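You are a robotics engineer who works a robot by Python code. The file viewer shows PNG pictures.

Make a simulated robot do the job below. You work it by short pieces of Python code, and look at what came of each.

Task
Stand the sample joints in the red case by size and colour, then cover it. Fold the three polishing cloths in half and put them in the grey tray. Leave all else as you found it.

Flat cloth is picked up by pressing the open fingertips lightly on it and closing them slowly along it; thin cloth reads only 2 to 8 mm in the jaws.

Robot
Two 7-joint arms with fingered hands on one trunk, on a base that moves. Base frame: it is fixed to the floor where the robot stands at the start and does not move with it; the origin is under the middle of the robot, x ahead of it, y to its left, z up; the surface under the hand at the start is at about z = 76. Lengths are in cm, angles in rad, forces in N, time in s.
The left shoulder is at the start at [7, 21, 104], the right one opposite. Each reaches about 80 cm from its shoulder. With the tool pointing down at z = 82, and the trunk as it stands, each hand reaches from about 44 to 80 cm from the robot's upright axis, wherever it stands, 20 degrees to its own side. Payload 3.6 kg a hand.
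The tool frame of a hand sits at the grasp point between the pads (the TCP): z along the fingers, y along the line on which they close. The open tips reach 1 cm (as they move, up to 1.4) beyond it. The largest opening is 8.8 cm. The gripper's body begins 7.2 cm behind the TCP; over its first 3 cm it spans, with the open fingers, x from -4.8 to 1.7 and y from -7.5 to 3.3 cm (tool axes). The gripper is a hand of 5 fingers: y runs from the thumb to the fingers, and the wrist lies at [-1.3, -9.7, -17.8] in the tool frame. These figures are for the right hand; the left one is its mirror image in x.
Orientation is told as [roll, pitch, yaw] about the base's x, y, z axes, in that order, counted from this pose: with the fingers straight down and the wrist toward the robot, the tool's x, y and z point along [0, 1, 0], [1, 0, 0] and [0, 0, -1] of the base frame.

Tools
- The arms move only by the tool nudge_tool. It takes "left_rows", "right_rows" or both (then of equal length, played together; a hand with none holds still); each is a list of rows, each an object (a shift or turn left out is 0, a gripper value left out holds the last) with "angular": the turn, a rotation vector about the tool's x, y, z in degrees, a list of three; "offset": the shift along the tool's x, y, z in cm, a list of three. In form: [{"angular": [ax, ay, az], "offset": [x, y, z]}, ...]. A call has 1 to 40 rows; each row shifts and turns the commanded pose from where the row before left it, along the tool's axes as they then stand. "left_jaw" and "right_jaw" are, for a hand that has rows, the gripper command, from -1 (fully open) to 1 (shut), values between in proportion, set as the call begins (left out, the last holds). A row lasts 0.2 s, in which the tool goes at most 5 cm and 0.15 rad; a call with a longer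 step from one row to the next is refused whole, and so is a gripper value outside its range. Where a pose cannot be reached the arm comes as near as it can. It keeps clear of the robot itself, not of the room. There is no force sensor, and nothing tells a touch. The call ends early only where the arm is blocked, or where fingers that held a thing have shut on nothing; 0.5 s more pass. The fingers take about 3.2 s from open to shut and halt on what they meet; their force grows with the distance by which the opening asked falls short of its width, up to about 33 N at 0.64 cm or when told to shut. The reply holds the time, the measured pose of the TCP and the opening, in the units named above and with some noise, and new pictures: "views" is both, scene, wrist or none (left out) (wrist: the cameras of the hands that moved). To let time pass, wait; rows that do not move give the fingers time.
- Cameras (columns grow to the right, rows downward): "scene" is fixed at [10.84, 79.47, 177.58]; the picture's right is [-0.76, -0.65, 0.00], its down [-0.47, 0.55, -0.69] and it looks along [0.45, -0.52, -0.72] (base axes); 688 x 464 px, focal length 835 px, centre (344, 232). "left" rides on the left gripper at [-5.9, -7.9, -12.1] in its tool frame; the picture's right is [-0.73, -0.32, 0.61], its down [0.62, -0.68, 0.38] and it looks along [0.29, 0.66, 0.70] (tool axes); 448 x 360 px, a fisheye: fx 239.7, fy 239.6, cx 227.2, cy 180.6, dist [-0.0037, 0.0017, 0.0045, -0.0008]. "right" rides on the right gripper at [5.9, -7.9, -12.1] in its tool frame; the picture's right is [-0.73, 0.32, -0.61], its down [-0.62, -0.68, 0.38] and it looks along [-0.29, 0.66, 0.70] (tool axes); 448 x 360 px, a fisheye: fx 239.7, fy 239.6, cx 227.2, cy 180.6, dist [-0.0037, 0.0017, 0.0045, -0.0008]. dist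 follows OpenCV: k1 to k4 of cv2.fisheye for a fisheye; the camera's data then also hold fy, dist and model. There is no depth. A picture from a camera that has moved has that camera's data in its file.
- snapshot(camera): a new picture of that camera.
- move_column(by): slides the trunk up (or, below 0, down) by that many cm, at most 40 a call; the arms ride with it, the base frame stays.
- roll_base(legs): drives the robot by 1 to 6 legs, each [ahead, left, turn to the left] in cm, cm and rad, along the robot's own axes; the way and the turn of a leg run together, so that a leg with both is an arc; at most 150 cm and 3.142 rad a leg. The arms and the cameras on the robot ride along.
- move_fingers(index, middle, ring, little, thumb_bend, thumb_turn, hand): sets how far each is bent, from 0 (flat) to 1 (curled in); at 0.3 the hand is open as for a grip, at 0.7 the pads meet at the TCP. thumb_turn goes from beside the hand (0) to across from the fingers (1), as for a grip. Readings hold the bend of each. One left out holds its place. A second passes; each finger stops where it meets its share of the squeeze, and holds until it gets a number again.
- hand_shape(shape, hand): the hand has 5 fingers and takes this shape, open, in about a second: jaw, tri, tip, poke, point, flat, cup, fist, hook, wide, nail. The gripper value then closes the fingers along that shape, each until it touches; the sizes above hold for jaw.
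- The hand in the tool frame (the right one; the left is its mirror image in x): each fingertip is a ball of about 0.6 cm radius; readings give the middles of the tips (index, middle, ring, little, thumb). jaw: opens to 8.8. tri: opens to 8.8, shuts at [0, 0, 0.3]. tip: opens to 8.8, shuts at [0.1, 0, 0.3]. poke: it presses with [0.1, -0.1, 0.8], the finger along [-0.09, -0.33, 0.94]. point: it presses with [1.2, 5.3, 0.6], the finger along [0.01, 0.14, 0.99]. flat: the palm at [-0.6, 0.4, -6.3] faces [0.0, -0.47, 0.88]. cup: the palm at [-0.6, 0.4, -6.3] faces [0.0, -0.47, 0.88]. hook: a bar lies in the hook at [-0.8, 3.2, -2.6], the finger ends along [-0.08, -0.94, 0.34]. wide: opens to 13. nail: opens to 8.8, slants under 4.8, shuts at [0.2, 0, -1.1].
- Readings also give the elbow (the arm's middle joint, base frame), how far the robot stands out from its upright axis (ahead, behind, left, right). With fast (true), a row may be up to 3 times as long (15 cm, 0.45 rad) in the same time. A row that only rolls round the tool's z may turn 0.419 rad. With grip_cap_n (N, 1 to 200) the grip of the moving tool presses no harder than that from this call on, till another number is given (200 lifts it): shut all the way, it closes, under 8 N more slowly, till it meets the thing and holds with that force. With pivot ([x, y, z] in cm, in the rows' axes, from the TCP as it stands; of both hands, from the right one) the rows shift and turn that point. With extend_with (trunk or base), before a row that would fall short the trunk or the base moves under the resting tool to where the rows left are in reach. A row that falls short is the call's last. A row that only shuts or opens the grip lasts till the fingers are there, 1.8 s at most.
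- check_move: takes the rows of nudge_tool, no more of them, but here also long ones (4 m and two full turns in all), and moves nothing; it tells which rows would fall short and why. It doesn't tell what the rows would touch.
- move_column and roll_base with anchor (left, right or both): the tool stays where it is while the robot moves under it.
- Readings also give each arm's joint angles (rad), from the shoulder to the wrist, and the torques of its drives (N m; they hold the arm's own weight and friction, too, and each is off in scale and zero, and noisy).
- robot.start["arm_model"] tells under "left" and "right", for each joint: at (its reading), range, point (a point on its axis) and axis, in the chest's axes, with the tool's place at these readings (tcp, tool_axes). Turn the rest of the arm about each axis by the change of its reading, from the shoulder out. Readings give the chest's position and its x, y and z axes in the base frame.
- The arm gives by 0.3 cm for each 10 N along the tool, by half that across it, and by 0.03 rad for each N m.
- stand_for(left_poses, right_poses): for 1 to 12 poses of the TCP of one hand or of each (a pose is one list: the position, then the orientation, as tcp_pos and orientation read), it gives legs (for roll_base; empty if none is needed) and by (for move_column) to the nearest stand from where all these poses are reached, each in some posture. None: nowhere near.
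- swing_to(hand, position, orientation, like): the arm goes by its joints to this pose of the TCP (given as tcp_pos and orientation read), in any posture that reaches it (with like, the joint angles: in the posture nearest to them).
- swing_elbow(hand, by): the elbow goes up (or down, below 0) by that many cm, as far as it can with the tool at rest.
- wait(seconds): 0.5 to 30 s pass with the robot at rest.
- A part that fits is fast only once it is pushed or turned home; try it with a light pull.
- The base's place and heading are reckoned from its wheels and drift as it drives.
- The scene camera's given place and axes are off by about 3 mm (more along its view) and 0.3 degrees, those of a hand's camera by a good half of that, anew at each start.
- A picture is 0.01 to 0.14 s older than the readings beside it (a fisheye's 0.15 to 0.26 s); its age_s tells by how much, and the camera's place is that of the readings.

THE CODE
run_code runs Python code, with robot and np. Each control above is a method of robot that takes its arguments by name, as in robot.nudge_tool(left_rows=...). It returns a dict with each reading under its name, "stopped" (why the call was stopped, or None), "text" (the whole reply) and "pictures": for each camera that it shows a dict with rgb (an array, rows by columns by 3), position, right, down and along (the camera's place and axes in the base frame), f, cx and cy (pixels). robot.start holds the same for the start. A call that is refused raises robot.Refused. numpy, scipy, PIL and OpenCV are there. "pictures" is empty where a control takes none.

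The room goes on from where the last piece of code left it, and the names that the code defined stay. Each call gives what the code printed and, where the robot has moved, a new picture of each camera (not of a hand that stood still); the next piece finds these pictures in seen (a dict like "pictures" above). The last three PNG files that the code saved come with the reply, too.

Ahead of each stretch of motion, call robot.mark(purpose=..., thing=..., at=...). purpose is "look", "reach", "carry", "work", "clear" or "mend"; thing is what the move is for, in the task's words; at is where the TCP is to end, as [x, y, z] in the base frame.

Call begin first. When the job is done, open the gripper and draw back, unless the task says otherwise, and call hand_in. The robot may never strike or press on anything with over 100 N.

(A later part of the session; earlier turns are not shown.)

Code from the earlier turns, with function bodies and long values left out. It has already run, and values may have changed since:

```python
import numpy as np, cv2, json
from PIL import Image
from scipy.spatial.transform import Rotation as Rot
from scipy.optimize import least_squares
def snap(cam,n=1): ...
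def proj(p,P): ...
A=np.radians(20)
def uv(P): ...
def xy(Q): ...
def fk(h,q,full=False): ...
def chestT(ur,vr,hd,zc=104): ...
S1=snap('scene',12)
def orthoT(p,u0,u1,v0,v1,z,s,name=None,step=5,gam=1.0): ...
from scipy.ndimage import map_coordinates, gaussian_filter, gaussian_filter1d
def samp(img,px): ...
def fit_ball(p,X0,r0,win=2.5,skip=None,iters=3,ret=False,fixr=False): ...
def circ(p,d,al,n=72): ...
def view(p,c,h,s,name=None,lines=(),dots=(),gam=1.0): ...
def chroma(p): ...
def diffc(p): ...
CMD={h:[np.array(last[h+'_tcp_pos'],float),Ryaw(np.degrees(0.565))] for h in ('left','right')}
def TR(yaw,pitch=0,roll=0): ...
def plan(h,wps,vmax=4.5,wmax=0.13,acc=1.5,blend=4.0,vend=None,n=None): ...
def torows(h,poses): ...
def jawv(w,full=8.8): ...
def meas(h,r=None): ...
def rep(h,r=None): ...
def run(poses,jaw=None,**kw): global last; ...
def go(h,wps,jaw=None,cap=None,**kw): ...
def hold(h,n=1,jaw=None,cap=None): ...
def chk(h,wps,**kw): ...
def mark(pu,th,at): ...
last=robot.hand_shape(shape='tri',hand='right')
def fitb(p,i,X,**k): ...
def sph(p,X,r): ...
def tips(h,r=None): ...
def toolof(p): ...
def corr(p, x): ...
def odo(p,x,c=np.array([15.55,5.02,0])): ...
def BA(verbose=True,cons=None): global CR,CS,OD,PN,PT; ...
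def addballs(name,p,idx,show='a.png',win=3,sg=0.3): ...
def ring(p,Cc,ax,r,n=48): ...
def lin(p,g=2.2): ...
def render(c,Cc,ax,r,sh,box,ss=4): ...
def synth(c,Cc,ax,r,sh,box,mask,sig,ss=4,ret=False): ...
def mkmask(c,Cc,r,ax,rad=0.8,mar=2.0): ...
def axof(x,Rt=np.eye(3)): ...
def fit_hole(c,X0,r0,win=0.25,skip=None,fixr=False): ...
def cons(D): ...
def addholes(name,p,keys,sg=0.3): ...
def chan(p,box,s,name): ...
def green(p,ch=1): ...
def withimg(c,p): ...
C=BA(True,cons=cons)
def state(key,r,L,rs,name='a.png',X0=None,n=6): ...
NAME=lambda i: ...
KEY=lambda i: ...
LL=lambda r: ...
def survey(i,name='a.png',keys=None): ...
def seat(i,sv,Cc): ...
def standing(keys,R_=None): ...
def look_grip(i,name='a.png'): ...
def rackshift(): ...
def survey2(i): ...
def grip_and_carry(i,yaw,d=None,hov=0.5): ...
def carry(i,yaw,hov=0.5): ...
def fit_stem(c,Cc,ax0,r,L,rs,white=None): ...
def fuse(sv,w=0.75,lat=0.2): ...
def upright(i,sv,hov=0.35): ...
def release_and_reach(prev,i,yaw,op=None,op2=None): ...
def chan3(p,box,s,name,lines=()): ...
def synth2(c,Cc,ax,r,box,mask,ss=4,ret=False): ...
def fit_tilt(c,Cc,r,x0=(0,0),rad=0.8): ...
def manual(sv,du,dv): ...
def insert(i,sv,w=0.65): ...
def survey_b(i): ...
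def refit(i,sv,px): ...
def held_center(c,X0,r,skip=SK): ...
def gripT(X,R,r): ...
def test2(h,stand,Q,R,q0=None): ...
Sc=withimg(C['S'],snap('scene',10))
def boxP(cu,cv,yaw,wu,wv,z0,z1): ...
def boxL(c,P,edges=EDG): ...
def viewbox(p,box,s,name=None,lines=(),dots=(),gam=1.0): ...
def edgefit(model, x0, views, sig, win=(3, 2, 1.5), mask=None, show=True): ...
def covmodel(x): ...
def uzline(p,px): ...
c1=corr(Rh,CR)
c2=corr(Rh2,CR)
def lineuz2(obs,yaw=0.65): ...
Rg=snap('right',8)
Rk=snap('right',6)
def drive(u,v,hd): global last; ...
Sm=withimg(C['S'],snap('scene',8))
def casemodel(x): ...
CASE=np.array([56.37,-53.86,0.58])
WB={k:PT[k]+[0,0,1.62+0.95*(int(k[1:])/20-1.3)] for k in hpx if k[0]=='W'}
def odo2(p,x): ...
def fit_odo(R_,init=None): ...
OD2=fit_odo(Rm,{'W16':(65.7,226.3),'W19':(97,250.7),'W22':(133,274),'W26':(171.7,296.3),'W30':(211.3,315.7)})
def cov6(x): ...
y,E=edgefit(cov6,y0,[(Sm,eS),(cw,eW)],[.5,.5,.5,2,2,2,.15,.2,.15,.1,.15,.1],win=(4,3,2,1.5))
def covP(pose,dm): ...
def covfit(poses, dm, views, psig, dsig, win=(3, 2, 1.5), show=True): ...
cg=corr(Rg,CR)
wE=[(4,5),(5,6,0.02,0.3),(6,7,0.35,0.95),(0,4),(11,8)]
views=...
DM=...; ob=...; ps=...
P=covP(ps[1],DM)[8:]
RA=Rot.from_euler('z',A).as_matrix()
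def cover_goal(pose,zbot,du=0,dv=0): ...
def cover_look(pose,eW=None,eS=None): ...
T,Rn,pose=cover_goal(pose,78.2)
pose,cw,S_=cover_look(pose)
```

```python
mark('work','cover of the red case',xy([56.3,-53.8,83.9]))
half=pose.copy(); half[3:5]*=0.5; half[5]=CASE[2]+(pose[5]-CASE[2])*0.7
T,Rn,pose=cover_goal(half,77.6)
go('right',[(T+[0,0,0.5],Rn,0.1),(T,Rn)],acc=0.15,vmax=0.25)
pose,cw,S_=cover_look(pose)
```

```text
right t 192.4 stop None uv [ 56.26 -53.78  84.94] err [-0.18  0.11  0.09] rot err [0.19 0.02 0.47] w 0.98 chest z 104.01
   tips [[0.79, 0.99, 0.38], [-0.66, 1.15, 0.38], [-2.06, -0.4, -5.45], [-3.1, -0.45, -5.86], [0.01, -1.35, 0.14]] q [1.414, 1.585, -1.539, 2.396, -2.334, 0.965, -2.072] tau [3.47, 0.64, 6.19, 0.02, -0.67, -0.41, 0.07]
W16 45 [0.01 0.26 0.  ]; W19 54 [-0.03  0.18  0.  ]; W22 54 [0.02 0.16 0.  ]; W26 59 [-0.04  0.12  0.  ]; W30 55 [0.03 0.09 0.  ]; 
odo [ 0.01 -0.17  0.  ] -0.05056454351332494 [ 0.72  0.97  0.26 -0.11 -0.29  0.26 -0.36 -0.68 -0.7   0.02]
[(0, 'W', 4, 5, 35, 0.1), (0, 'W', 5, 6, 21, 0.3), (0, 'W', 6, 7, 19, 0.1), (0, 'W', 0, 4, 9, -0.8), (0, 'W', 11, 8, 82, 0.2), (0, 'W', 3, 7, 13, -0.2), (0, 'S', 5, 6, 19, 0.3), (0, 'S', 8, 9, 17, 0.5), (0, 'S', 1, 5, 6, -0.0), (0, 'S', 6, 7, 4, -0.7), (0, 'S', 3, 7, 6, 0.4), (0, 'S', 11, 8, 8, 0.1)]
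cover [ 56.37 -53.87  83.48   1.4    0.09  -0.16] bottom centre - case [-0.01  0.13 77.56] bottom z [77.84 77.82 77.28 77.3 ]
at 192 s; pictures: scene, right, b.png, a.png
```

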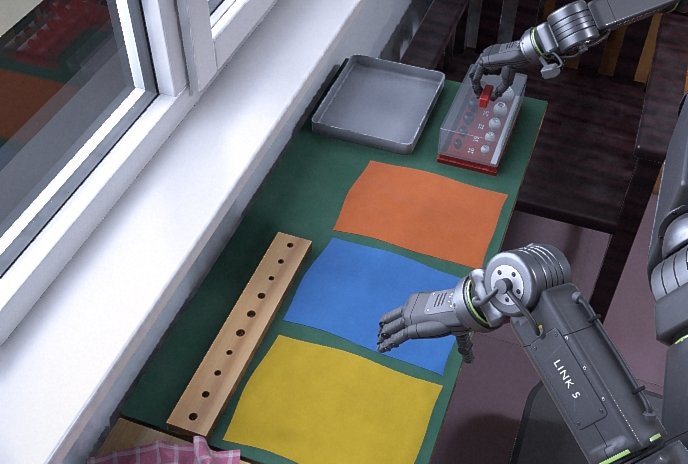

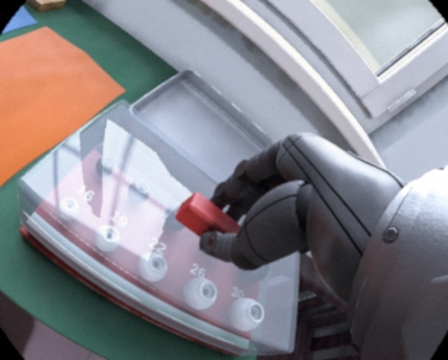

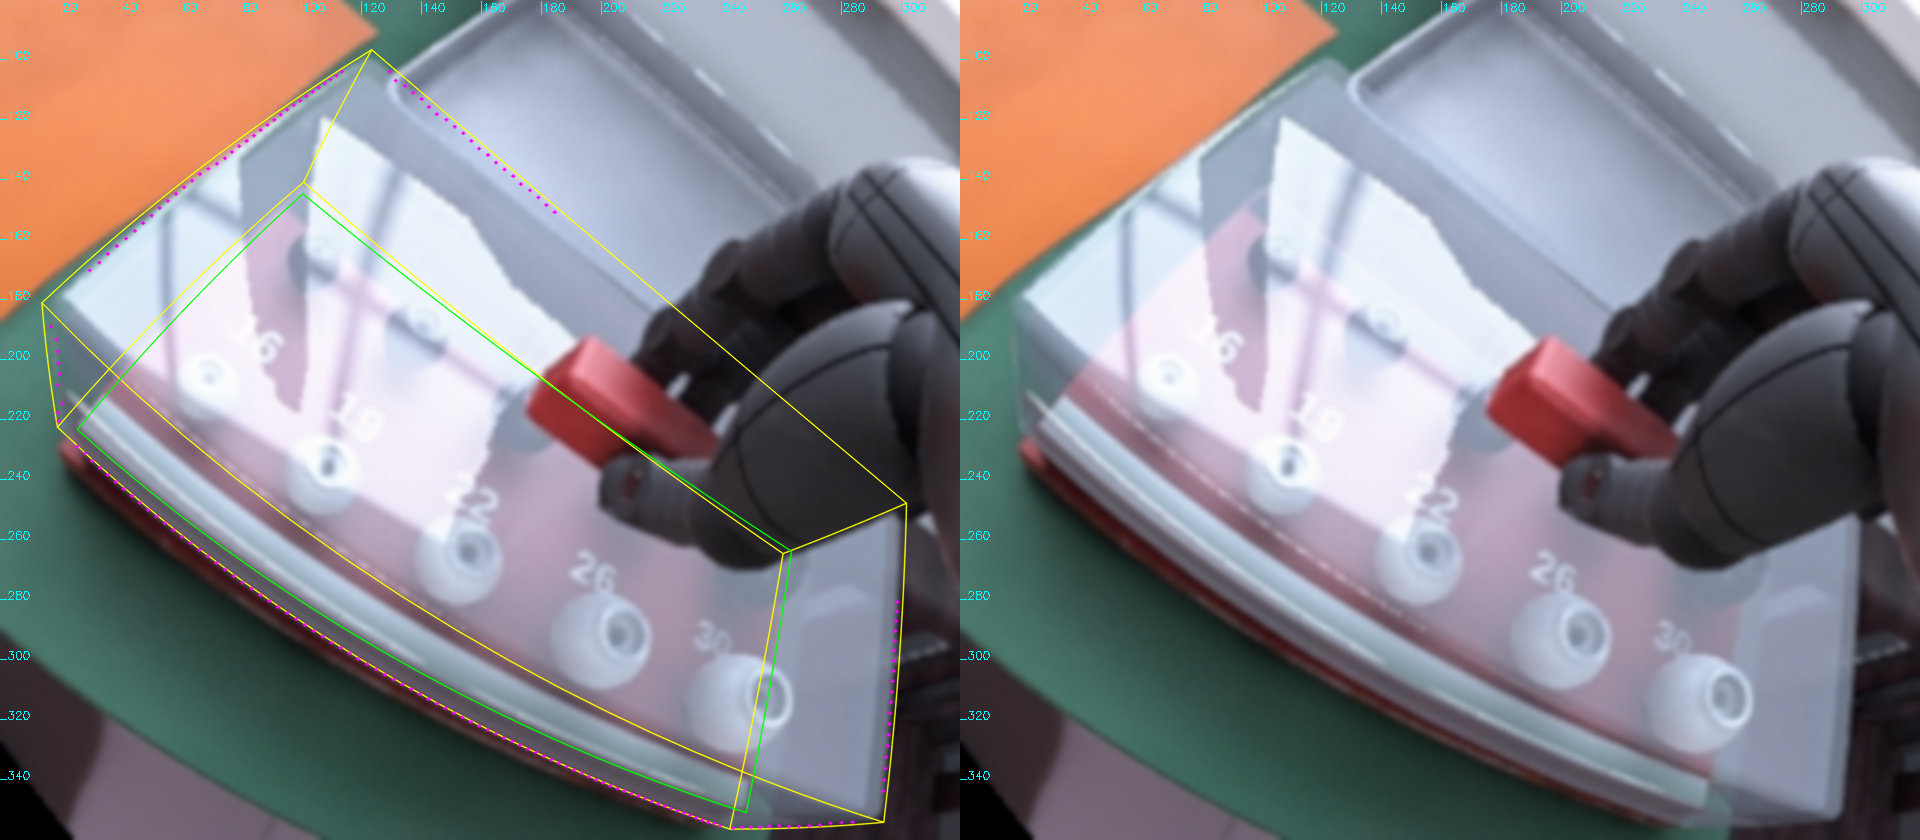

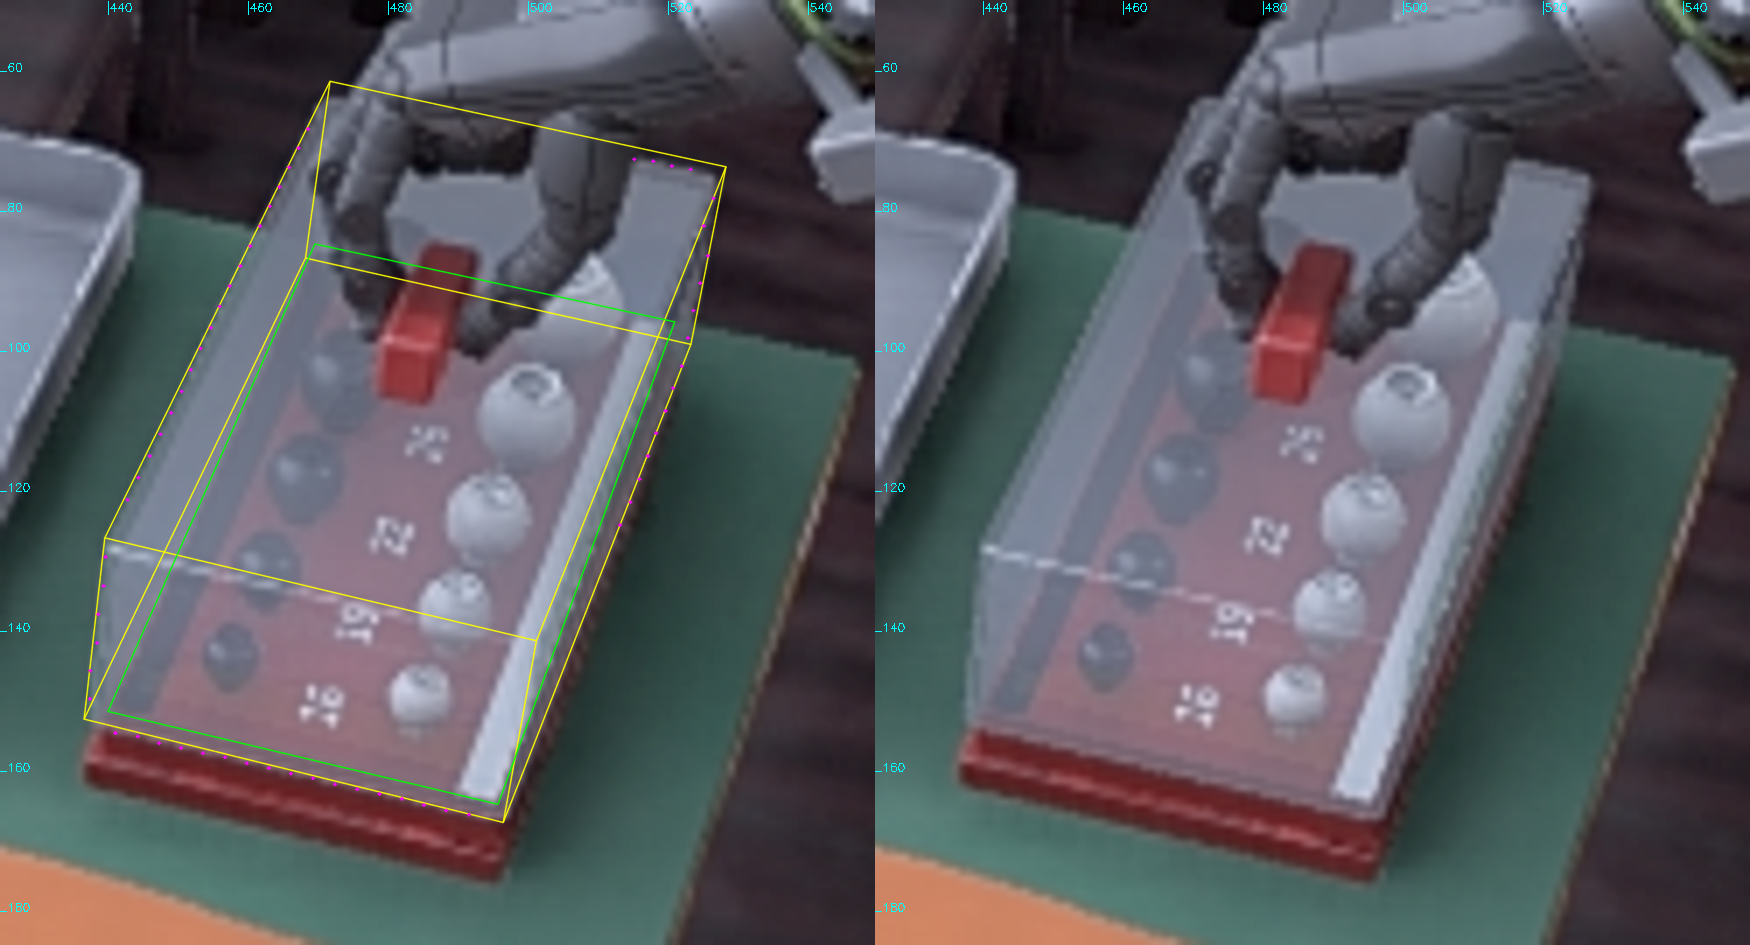

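```python
p0,R0_=CMD['right']; p0=p0.copy()
run({'right':[(p0+xy([-0.04,0,0.0])*s,Rot.from_euler('z',1.1*s,degrees=True).as_matrix()@Rot.from_rotvec(xy([-0.6*s,0,0]),degrees=True).as_matrix()@R0_) for s in (0.33,0.67,1)]})
pose,cw,S_=cover_look(np.r_[pose[:3],0.8,0.1,0.5])
```

```text
right t 193.3 stop None uv [ 56.23 -53.77  84.92] err [-0.17  0.12  0.07] rot err [ 0.2  -0.08  0.24] w 0.98 chest z 104.01
   tips [[0.79, 0.99, 0.38], [-0.7, 1.04, 0.25], [-2.06, -0.4, -5.45], [-3.1, -0.45, -5.86], [0.01, -1.35, 0.14]] q [1.412, 1.587, -1.539, 2.396, -2.334, 0.96, -2.091] tau [3.3, 1.95, 6.66, -0.41, -0.56, -0.6, -0.02]
W16 45 [-0.06  0.24  0.  ]; W19 56 [-0.08  0.17  0.  ]; W22 54 [0.   0.16 0.  ]; W26 59 [-0.04  0.12  0.  ]; W30 56 [0.06 0.12 0.  ]; 
odo [ 0.03 -0.18  0.  ] -0.4433841700361315 [ 0.5   0.98  0.22 -0.16 -0.26  0.31 -0.33 -0.68 -0.42  0.03]
[(0, 'W', 4, 5, 35, -0.0), (0, 'W', 5, 6, 20, 0.5), (0, 'W', 6, 7, 19, -0.1), (0, 'W', 0, 4, 9, -0.8), (0, 'W', 11, 8, 83, 0.1), (0, 'W', 3, 7, 13, -0.2), (0, 'S', 5, 6, 19, 0.1), (0, 'S', 8, 9, 17, 0.7), (0, 'S', 1, 5, 6, -0.2), (0, 'S', 6, 7, 4, -0.3), (0, 'S', 3, 7, 6, 0.2), (0, 'S', 11, 8, 8, 0.2)]
cover [ 56.35 -53.87  83.45   0.97  -0.33   0.21] bottom centre - case [ 0.01  0.09 77.53] bottom z [77.68 77.75 77.37 77.31]
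at 193 s; pictures: scene, b.png, a.png
```

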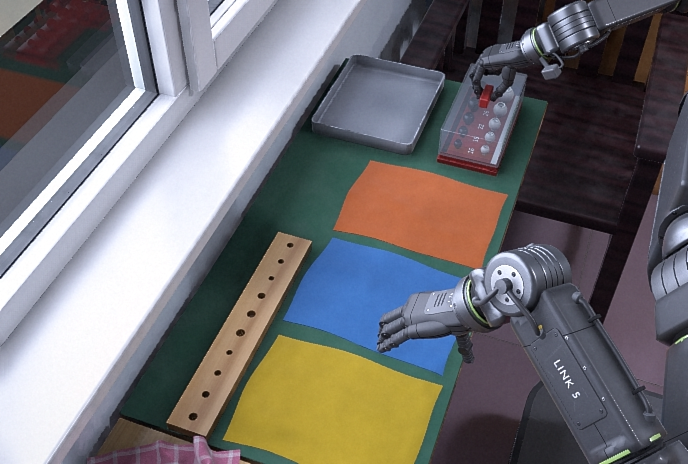

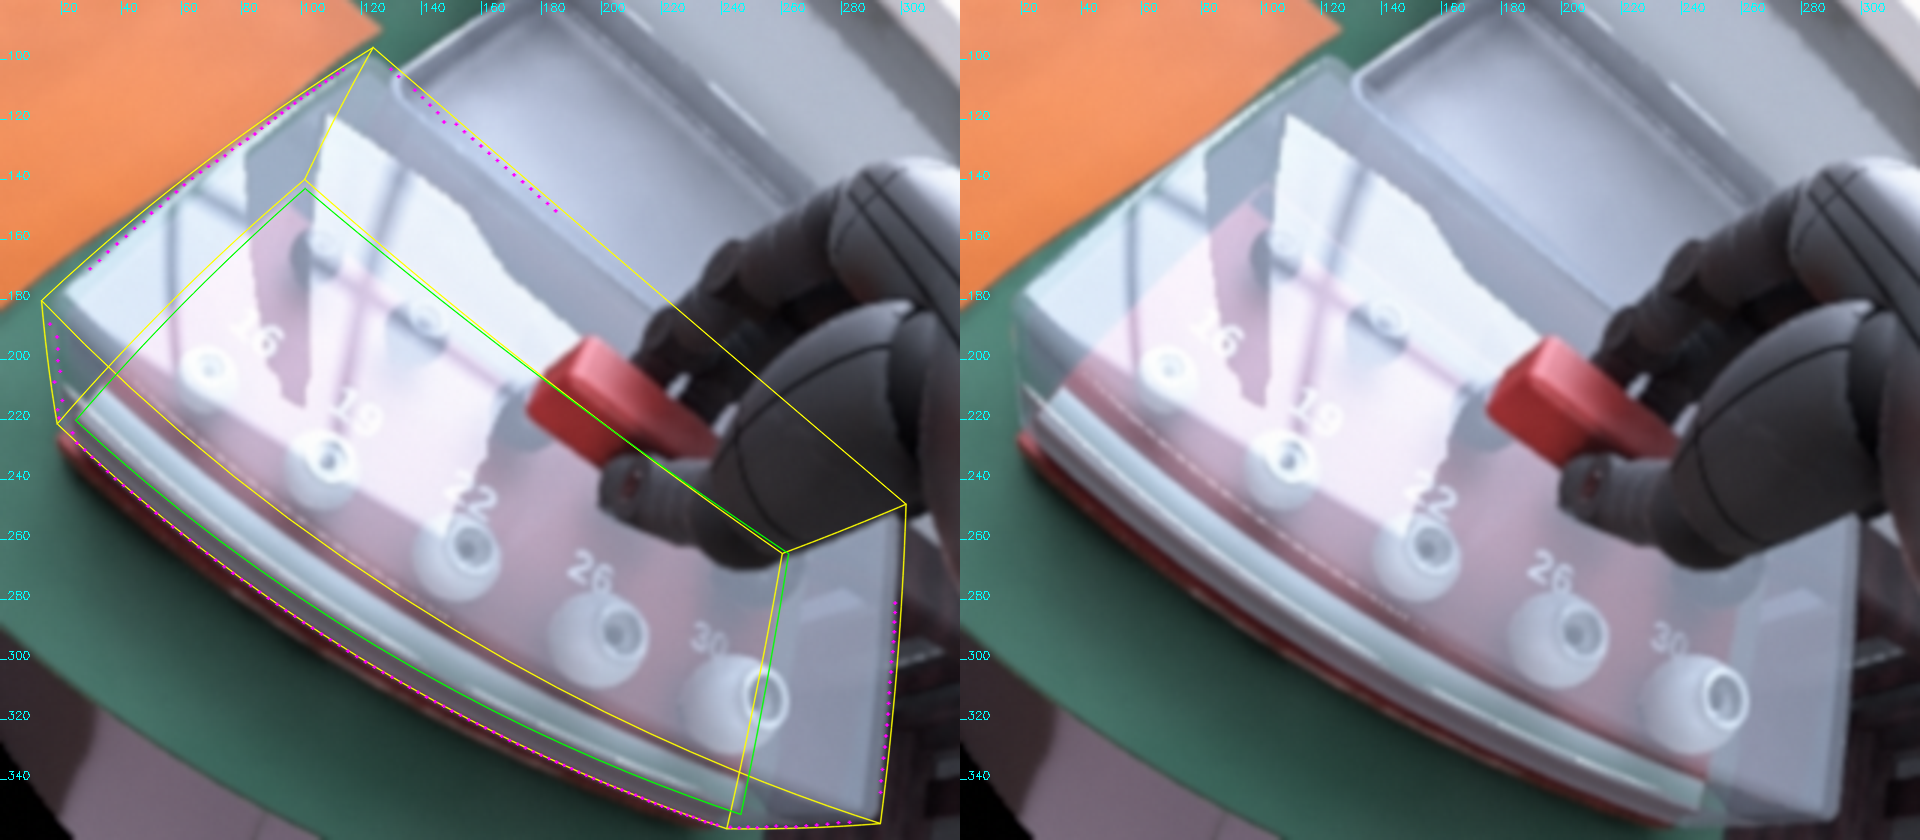

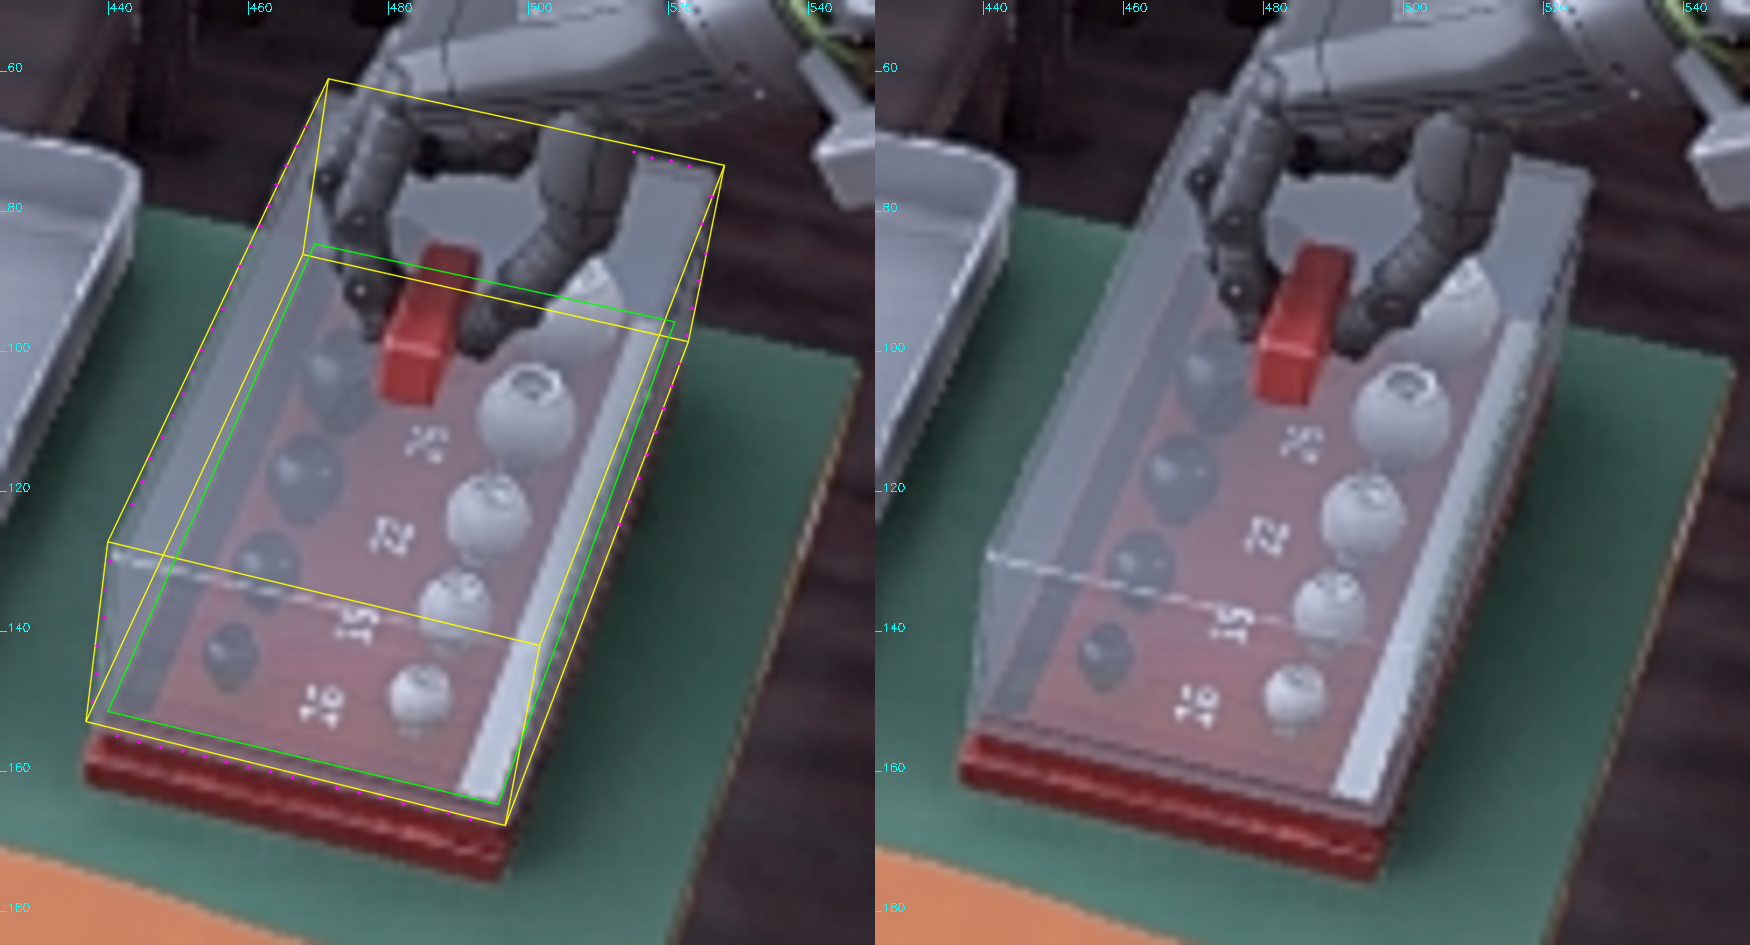

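```python
p0,R0_=CMD['right']; p0=p0.copy()
run({'right':[(p0+xy([0,-0.03,-1.05*s]),Rot.from_euler('z',0.3*min(1,2*s),degrees=True).as_matrix()@Rot.from_rotvec(xy([-0.7*min(1,2*s),0,0]),degrees=True).as_matrix()@R0_) for s in (0.2,0.45,0.7,0.88,1)]})
pose,cw,S_=cover_look(np.r_[pose[:2],pose[2]-1.0,0.2,0,0.5])
```

```text
right t 194.6 stop None uv [ 56.2  -53.72  84.1 ] err [-0.2  0.2  0.3] rot err [-0.09  0.11  0.03] w 0.98 chest z 104.02
   tips [[0.79, 0.99, 0.38], [-0.7, 1.04, 0.25], [-2.06, -0.4, -5.45], [-3.1, -0.45, -5.86], [0.04, -1.27, 0.2]] q [1.393, 1.576, -1.55, 2.393, -2.37, 0.96, -2.075] tau [1.69, 1.51, 3.85, -0.55, -0.29, 0.28, -0.04]
W16 41 [ 0.17 -0.09  0.  ]; W19 48 [-0.02  0.18  0.  ]; W22 54 [0.03 0.16 0.  ]; W26 58 [-0.04  0.13  0.  ]; W30 52 [0.04 0.11 0.  ]; 
odo [-0.   -0.14  0.  ] -0.036051037572761256 [-3.75 -0.5   0.62  0.16  0.15  0.48  0.13 -0.56 -0.28  0.14]
[(0, 'W', 4, 5, 34, -0.1), (0, 'W', 5, 6, 3, 1.1), (0, 'W', 6, 7, 19, 0.1), (0, 'W', 0, 4, 8, 0.3), (0, 'W', 11, 8, 83, -0.1), (0, 'W', 3, 7, 13, -0.2), (0, 'S', 5, 6, 20, 0.4), (0, 'S', 8, 9, 17, 0.3), (0, 'S', 1, 5, 6, -0.1), (0, 'S', 6, 7, 4, -0.3), (0, 'S', 3, 7, 5, 0.2), (0, 'S', 11, 8, 8, 0.2)]
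cover [ 56.29 -53.69  82.62  -0.61  -0.58   0.25] bottom centre - case [-0.02  0.11 76.7 ] bottom z [76.52 76.64 76.87 76.76]
at 195 s; pictures: scene, right, b.png, a.png
```

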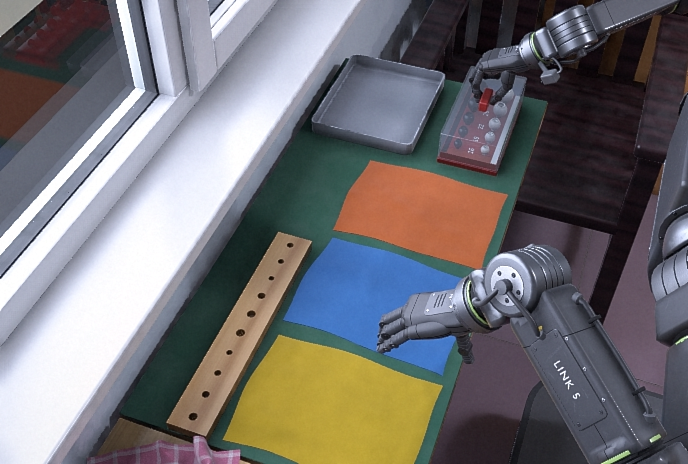

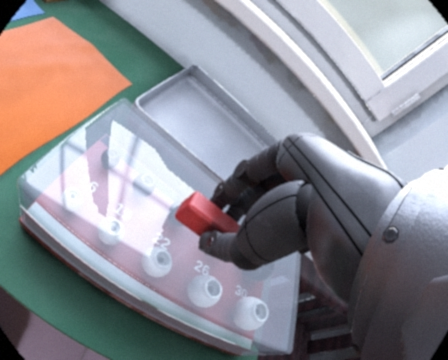

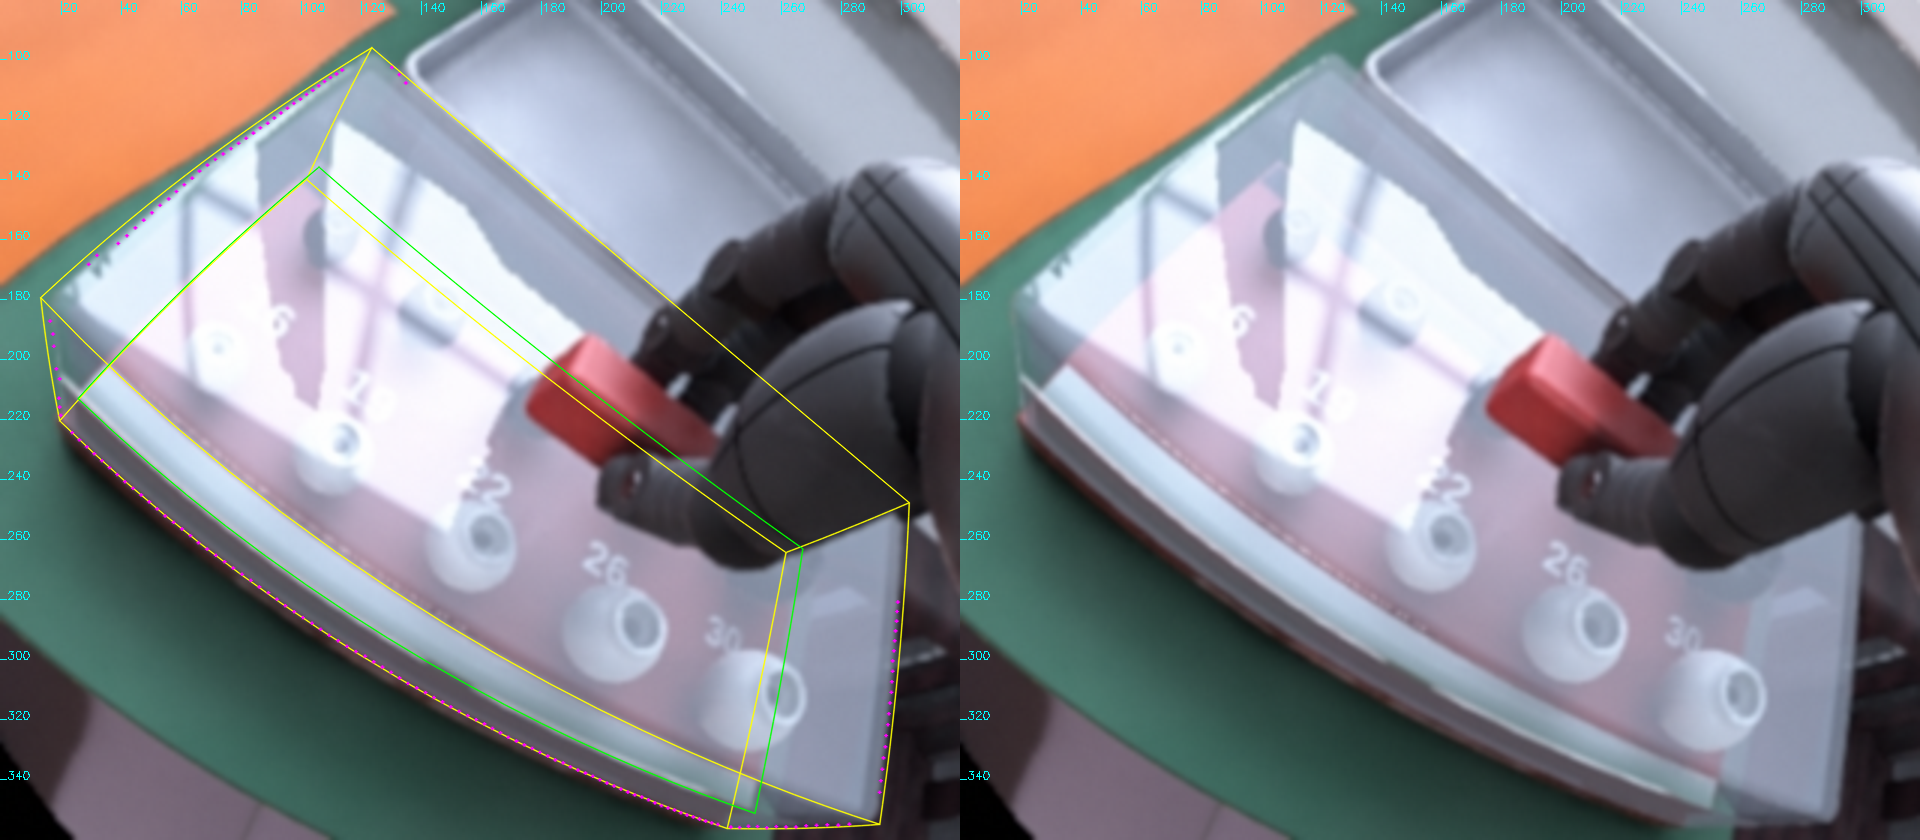

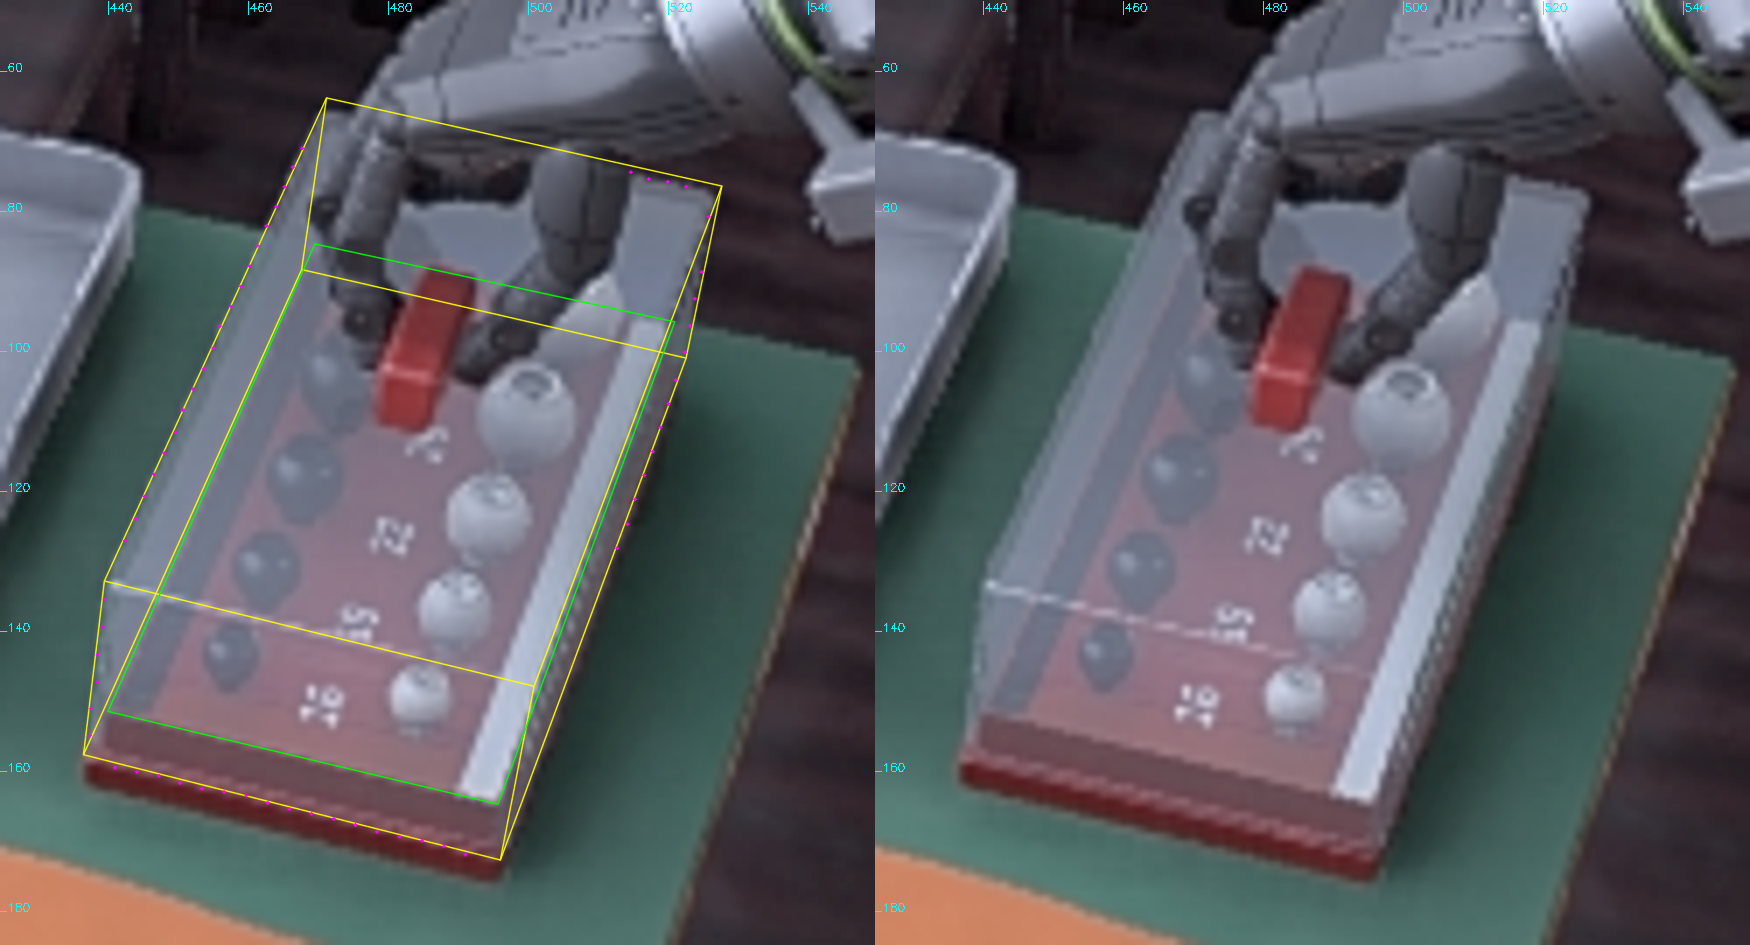

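```python
p0,R0_=CMD['right']; p0=p0.copy()
run({'right':[(p0+[0,0,-z],R0_) for z in (0.18,0.35)]})
pose,cw,S_=cover_look(pose)
```

```text
right t 195.2 stop None uv [ 56.18 -53.71  84.05] err [-0.22  0.21  0.6 ] rot err [-0.03 -0.06 -0.03] w 1.01 chest z 104.03
   tips [[0.79, 0.99, 0.38], [-0.7, 1.04, 0.25], [-2.06, -0.4, -5.45], [-3.1, -0.45, -5.86], [0.04, -1.27, 0.2]] q [1.389, 1.574, -1.552, 2.393, -2.379, 0.958, -2.072] tau [-0.26, 0.91, 0.15, -0.64, 0.48, 0.74, -0.05]
W16 38 [0.08 0.2  0.  ]; W19 50 [-0.    0.15  0.  ]; W22 54 [0.04 0.15 0.  ]; W26 52 [-0.04  0.11  0.  ]; W30 56 [0.04 0.06 0.  ]; 
odo [-0.01 -0.14  0.  ] 0.11819668436761199 [ 0.18  1.01  0.2  -0.29 -0.06  0.32 -0.21 -0.7  -0.74  0.09]
[(0, 'W', 4, 5, 33, -0.2), (0, 'W', 5, 6, 20, 0.6), (0, 'W', 6, 7, 20, 0.0), (0, 'W', 0, 4, 8, 0.6), (0, 'W', 11, 8, 79, 0.2), (0, 'W', 3, 7, 13, -0.1), (0, 'S', 5, 6, 20, 0.4), (0, 'S', 8, 9, 15, 1.1), (0, 'S', 1, 5, 6, 0.2), (0, 'S', 6, 7, 4, -0.5), (0, 'S', 3, 7, 5, 0.2), (0, 'S', 11, 8, 8, 0.2)]
cover [ 56.24 -53.75  82.71  -0.13  -0.92   0.44] bottom centre - case [-0.03  0.09 76.79] bottom z [76.67 76.85 76.9  76.73]
at 195 s; pictures: scene, b.png, a.png
```

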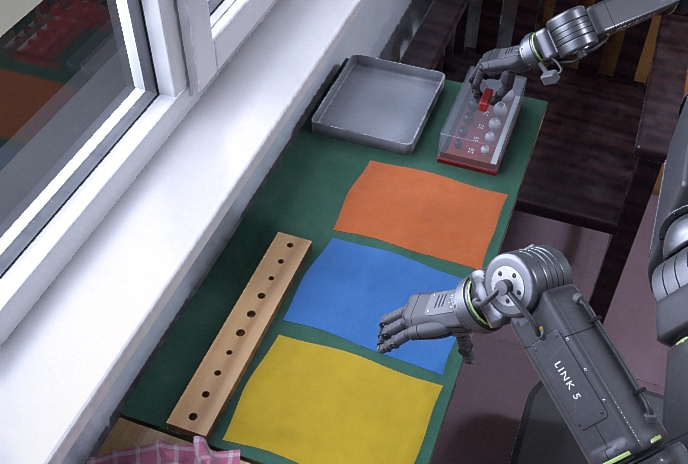

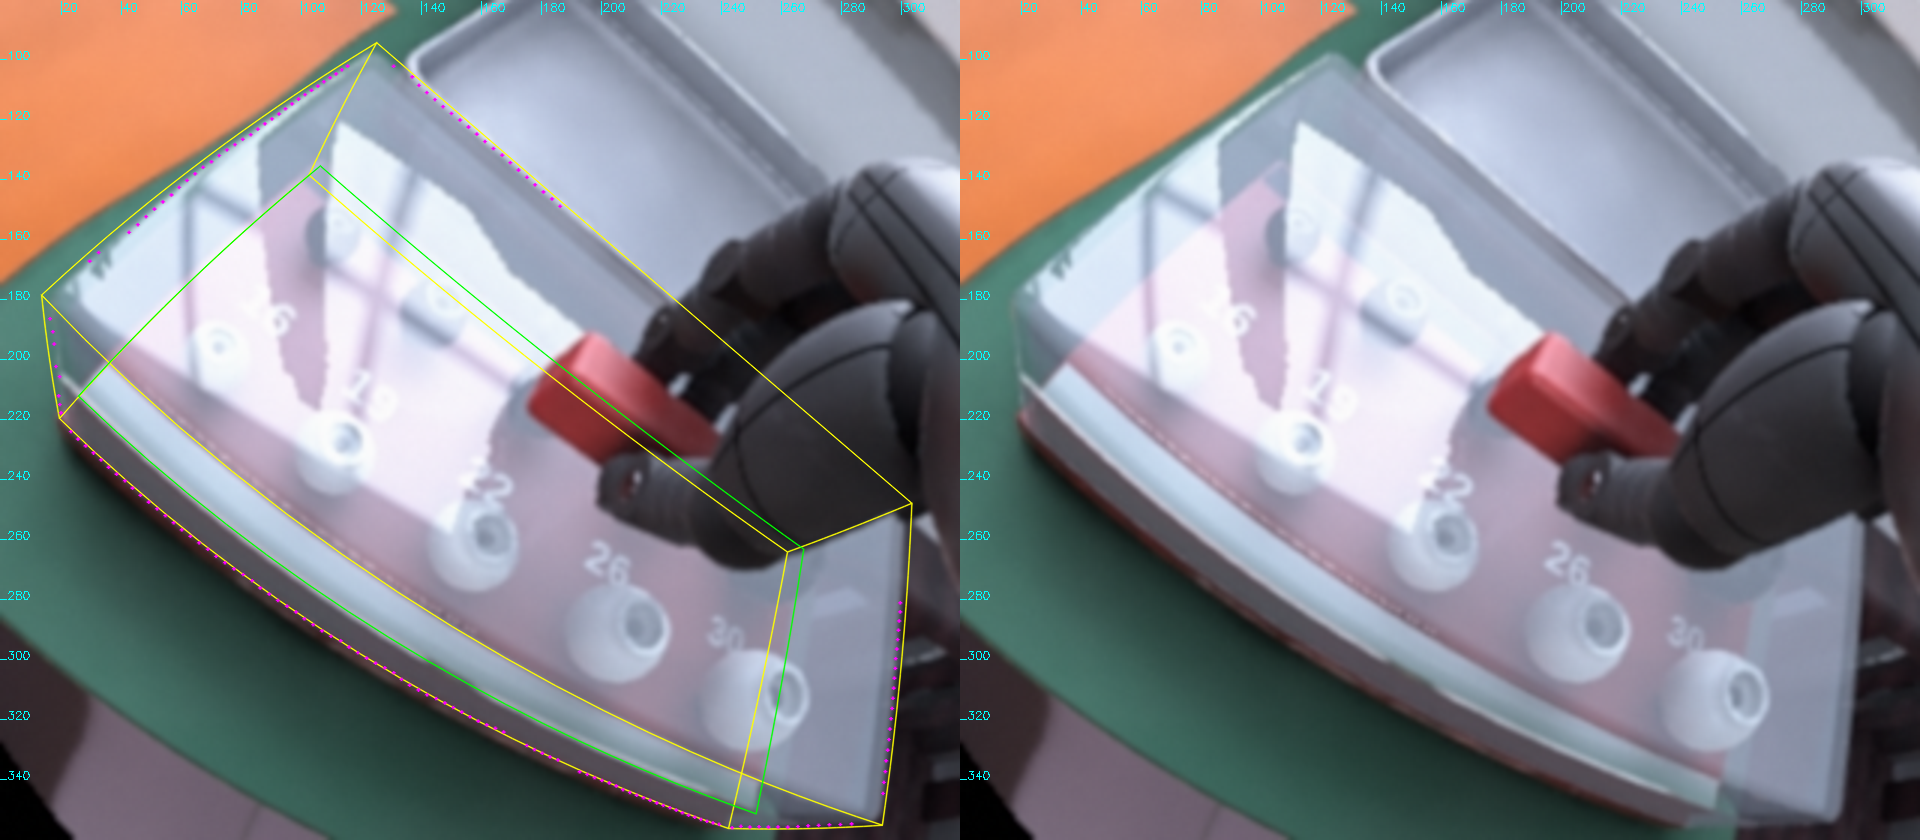

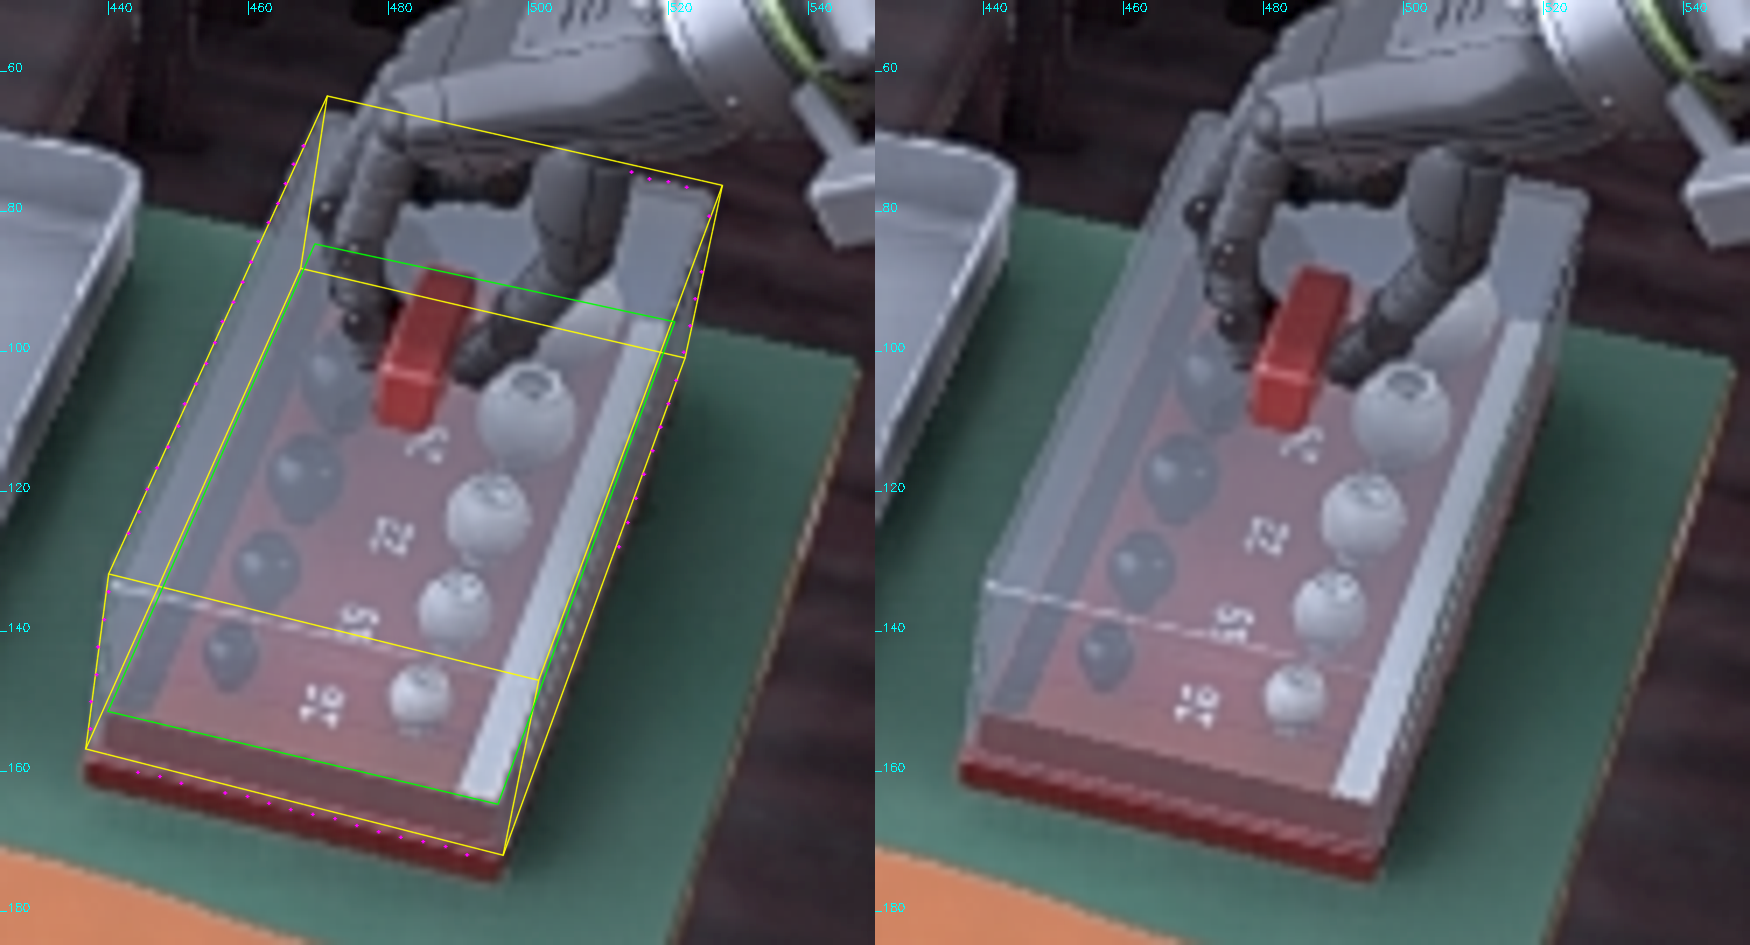

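```python
p0,R0_=CMD['right']; p0=p0.copy(); mark('clear','cover of the red case',p0+[0,0,4.5])
run({'right':[(p0+[0,0,z],R0_) for z in (0.4,0.62,0.7,0.75)]},jaw=jawv(3.2))
def outline(S_,rgbtest,z=75.9):
    o=orthoT(S_,44,90,-70,26,z,10).astype(float); m=rgbtest(o[...,0],o[...,1],o[...,2]).astype(np.uint8)
    m=cv2.morphologyEx(m,cv2.MORPH_OPEN,np.ones((3,3)))
    cs,_=cv2.findContours(m,cv2.RETR_EXTERNAL,cv2.CHAIN_APPROX_NONE); c=max(cs,key=cv2.contourArea)[:,0,:]
    P=np.stack([90-(c[:,1]+.5)/10,26-(c[:,0]+.5)/10],-1)
    return P,cv2.contourArea(c)/100
TEST={'orange':lambda r,g,b:(r>140)&(g>70)&(g<0.72*r)&(b<0.8*g)&(g>0.45*r),'blue':lambda r,g,b:(b>140)&(b>1.35*g)&(g>1.3*r),'yellow':lambda r,g,b:(r>120)&(g>0.78*r)&(b<0.45*g)}
CL={}
for k in TEST:
    P,a=outline(withimg(C['S'],S1 if k!='orange' else Sm),TEST[k]); CL[k]=P
    cs=[P[np.argmax(P@d)] for d in ([-1,1],[1,1],[1,-1],[-1,-1])]
    mid=P[np.abs(P[:,0]-60.2)<0.3]; print(k,a,np.round(cs,2).tolist(),'sides at mid',mid[:,1].max(),mid[:,1].min())
    for vv in (mid[:,1].max()-2,mid[:,1].mean(),mid[:,1].min()+2):
        q=P[np.abs(P[:,1]-vv)<0.15]; print('   v %.1f u %.2f..%.2f mid %.2f'%(vv,q[:,0].min(),q[:,0].max(),(q[:,0].min()+q[:,0].max())/2))
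chk('left',[(xy([60.2,-21.7,84]),TR(-10)),(xy([60.2,-21.7,77]),None),(xy([66,-21.7,92]),None)])
q0=np.array(last['left_joint angles']); q1,e,m=test2('left',(12.16,-22.8,19.8,104),(58,-19,90),TR(-10),q0=[1.65,0.63,-1.99,2.07,-2.4,1.11,-1.58]); print(q1,e,m)
c_,Rc=chestT(12.16,-22.8,19.8,104)
for s in np.linspace(0,1,11):
    T,RR,PP,_=fk('left',q0+s*(q1-q0),True); print(uv(c_+Rc@T),'elbow',uv(c_+Rc@PP[3]),'wrist',uv(c_+Rc@PP[5]))
orthoT(Sm,62,92,-70,-36,78.5,25,'a.png')
```

```text
right t 196.6 stop None uv [ 56.23 -53.84  84.26] err [-0.17  0.08  0.06] rot err [-0.02  0.25 -0.01] w 3.04 chest z 104.01
   tips [[0.77, 2.12, 0.4], [-0.72, 2.29, 0.41], [-2.08, -0.59, -4.91], [-3.06, -0.55, -5.38], [-0.1, -2.35, 0.25]] q [1.395, 1.576, -1.543, 2.393, -2.36, 0.963, -2.084] tau [3.51, 1.78, 5.51, -0.49, -0.33, -0.4, -0.05]
orange 476.675 [[48.05, -20.35], [73.05, -19.65], [72.95, -38.15], [47.75, -38.15]] sides at mid -19.85 -38.849999999999994
   v -21.9 u 47.85..73.25 mid 60.55
   v -29.3 u 47.75..73.85 mid 60.80
   v -36.8 u 47.85..73.15 mid 60.50
blue 481.775 [[47.75, 2.05], [73.25, 0.95], [72.65, -16.25], [47.05, -16.65]] sides at mid 1.3500000000000014 -17.950000000000003
   v -0.6 u 47.95..73.35 mid 60.65
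   v -8.3 u 47.45..73.65 mid 60.55
   v -16.0 u 47.05..72.65 mid 59.85
yellow 430.85 [[47.55, 17.05], [72.55, 22.65], [72.55, 4.25], [47.45, 4.15]] sides at mid 21.95 3.5500000000000007
   v 19.9 u 54.85..72.75 mid 63.80
   v 12.7 u 47.45..73.35 mid 60.40
   v 5.6 u 47.55..72.65 mid 60.10
left hand would fall short: row 9, 10 (row 9: joint 1, 2 at its end (1 is at the shoulder); short by 2.9 cm and 0.017 rad; another posture of the arm reaches the last pose; with extend_with the robot looks for a place from which the rows are in reach)
left fingertips at the last pose, as now bent (base frame): [[74.0, 2.5, 91.9], [73.9, 3.9, 91.8], [73.6, 5.2, 92.1], [73.2, 6.5, 93.7], [64.2, 1.2, 92.0]]
[ 2.16  0.51 -2.05  2.17 -1.94  1.08 -1.53] 2.7126561479529016e-05 0.33048576942869934
[48.08 11.33 95.02] elbow [ 16.26  28.73 102.41] wrist [ 38.38  12.62 112.8 ]
[54.08 14.63 97.37] elbow [15.7  28.27 98.82] wrist [ 38.71  14.56 110.61]
[ 58.94  15.77 100.89] elbow [17.01 27.41 94.82] wrist [ 39.98  15.03 108.07]
[ 62.59  13.27 105.63] elbow [20.3  26.13 91.34] wrist [ 42.31  13.51 105.94]
[ 64.15   6.43 111.39] elbow [25.23 24.41 89.28] wrist [ 45.21   9.88 104.98]
[ 62.19  -4.3  116.72] elbow [31.09 22.33 89.34] wrist [ 47.77   4.46 105.45]
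[ 56.24 -16.88 118.63] elbow [36.93 19.98 91.81] wrist [ 49.1   -1.98 106.85]
[ 48.64 -27.75 114.17] elbow [41.75 17.51 96.57] wrist [ 49.    -8.37 108.17]
[ 44.45 -32.85 103.66] elbow [ 44.74  15.05 103.12] wrist [ 48.14 -13.51 108.56]
[ 47.96 -29.66  92.76] elbow [ 45.31  12.73 110.71] wrist [ 47.74 -16.32 108.05]
[ 58. -19.  90.] elbow [ 43.21  10.62 118.47] wrist [ 48.68 -16.08 107.79]
at 197 s; pictures: scene, right, a.png
```

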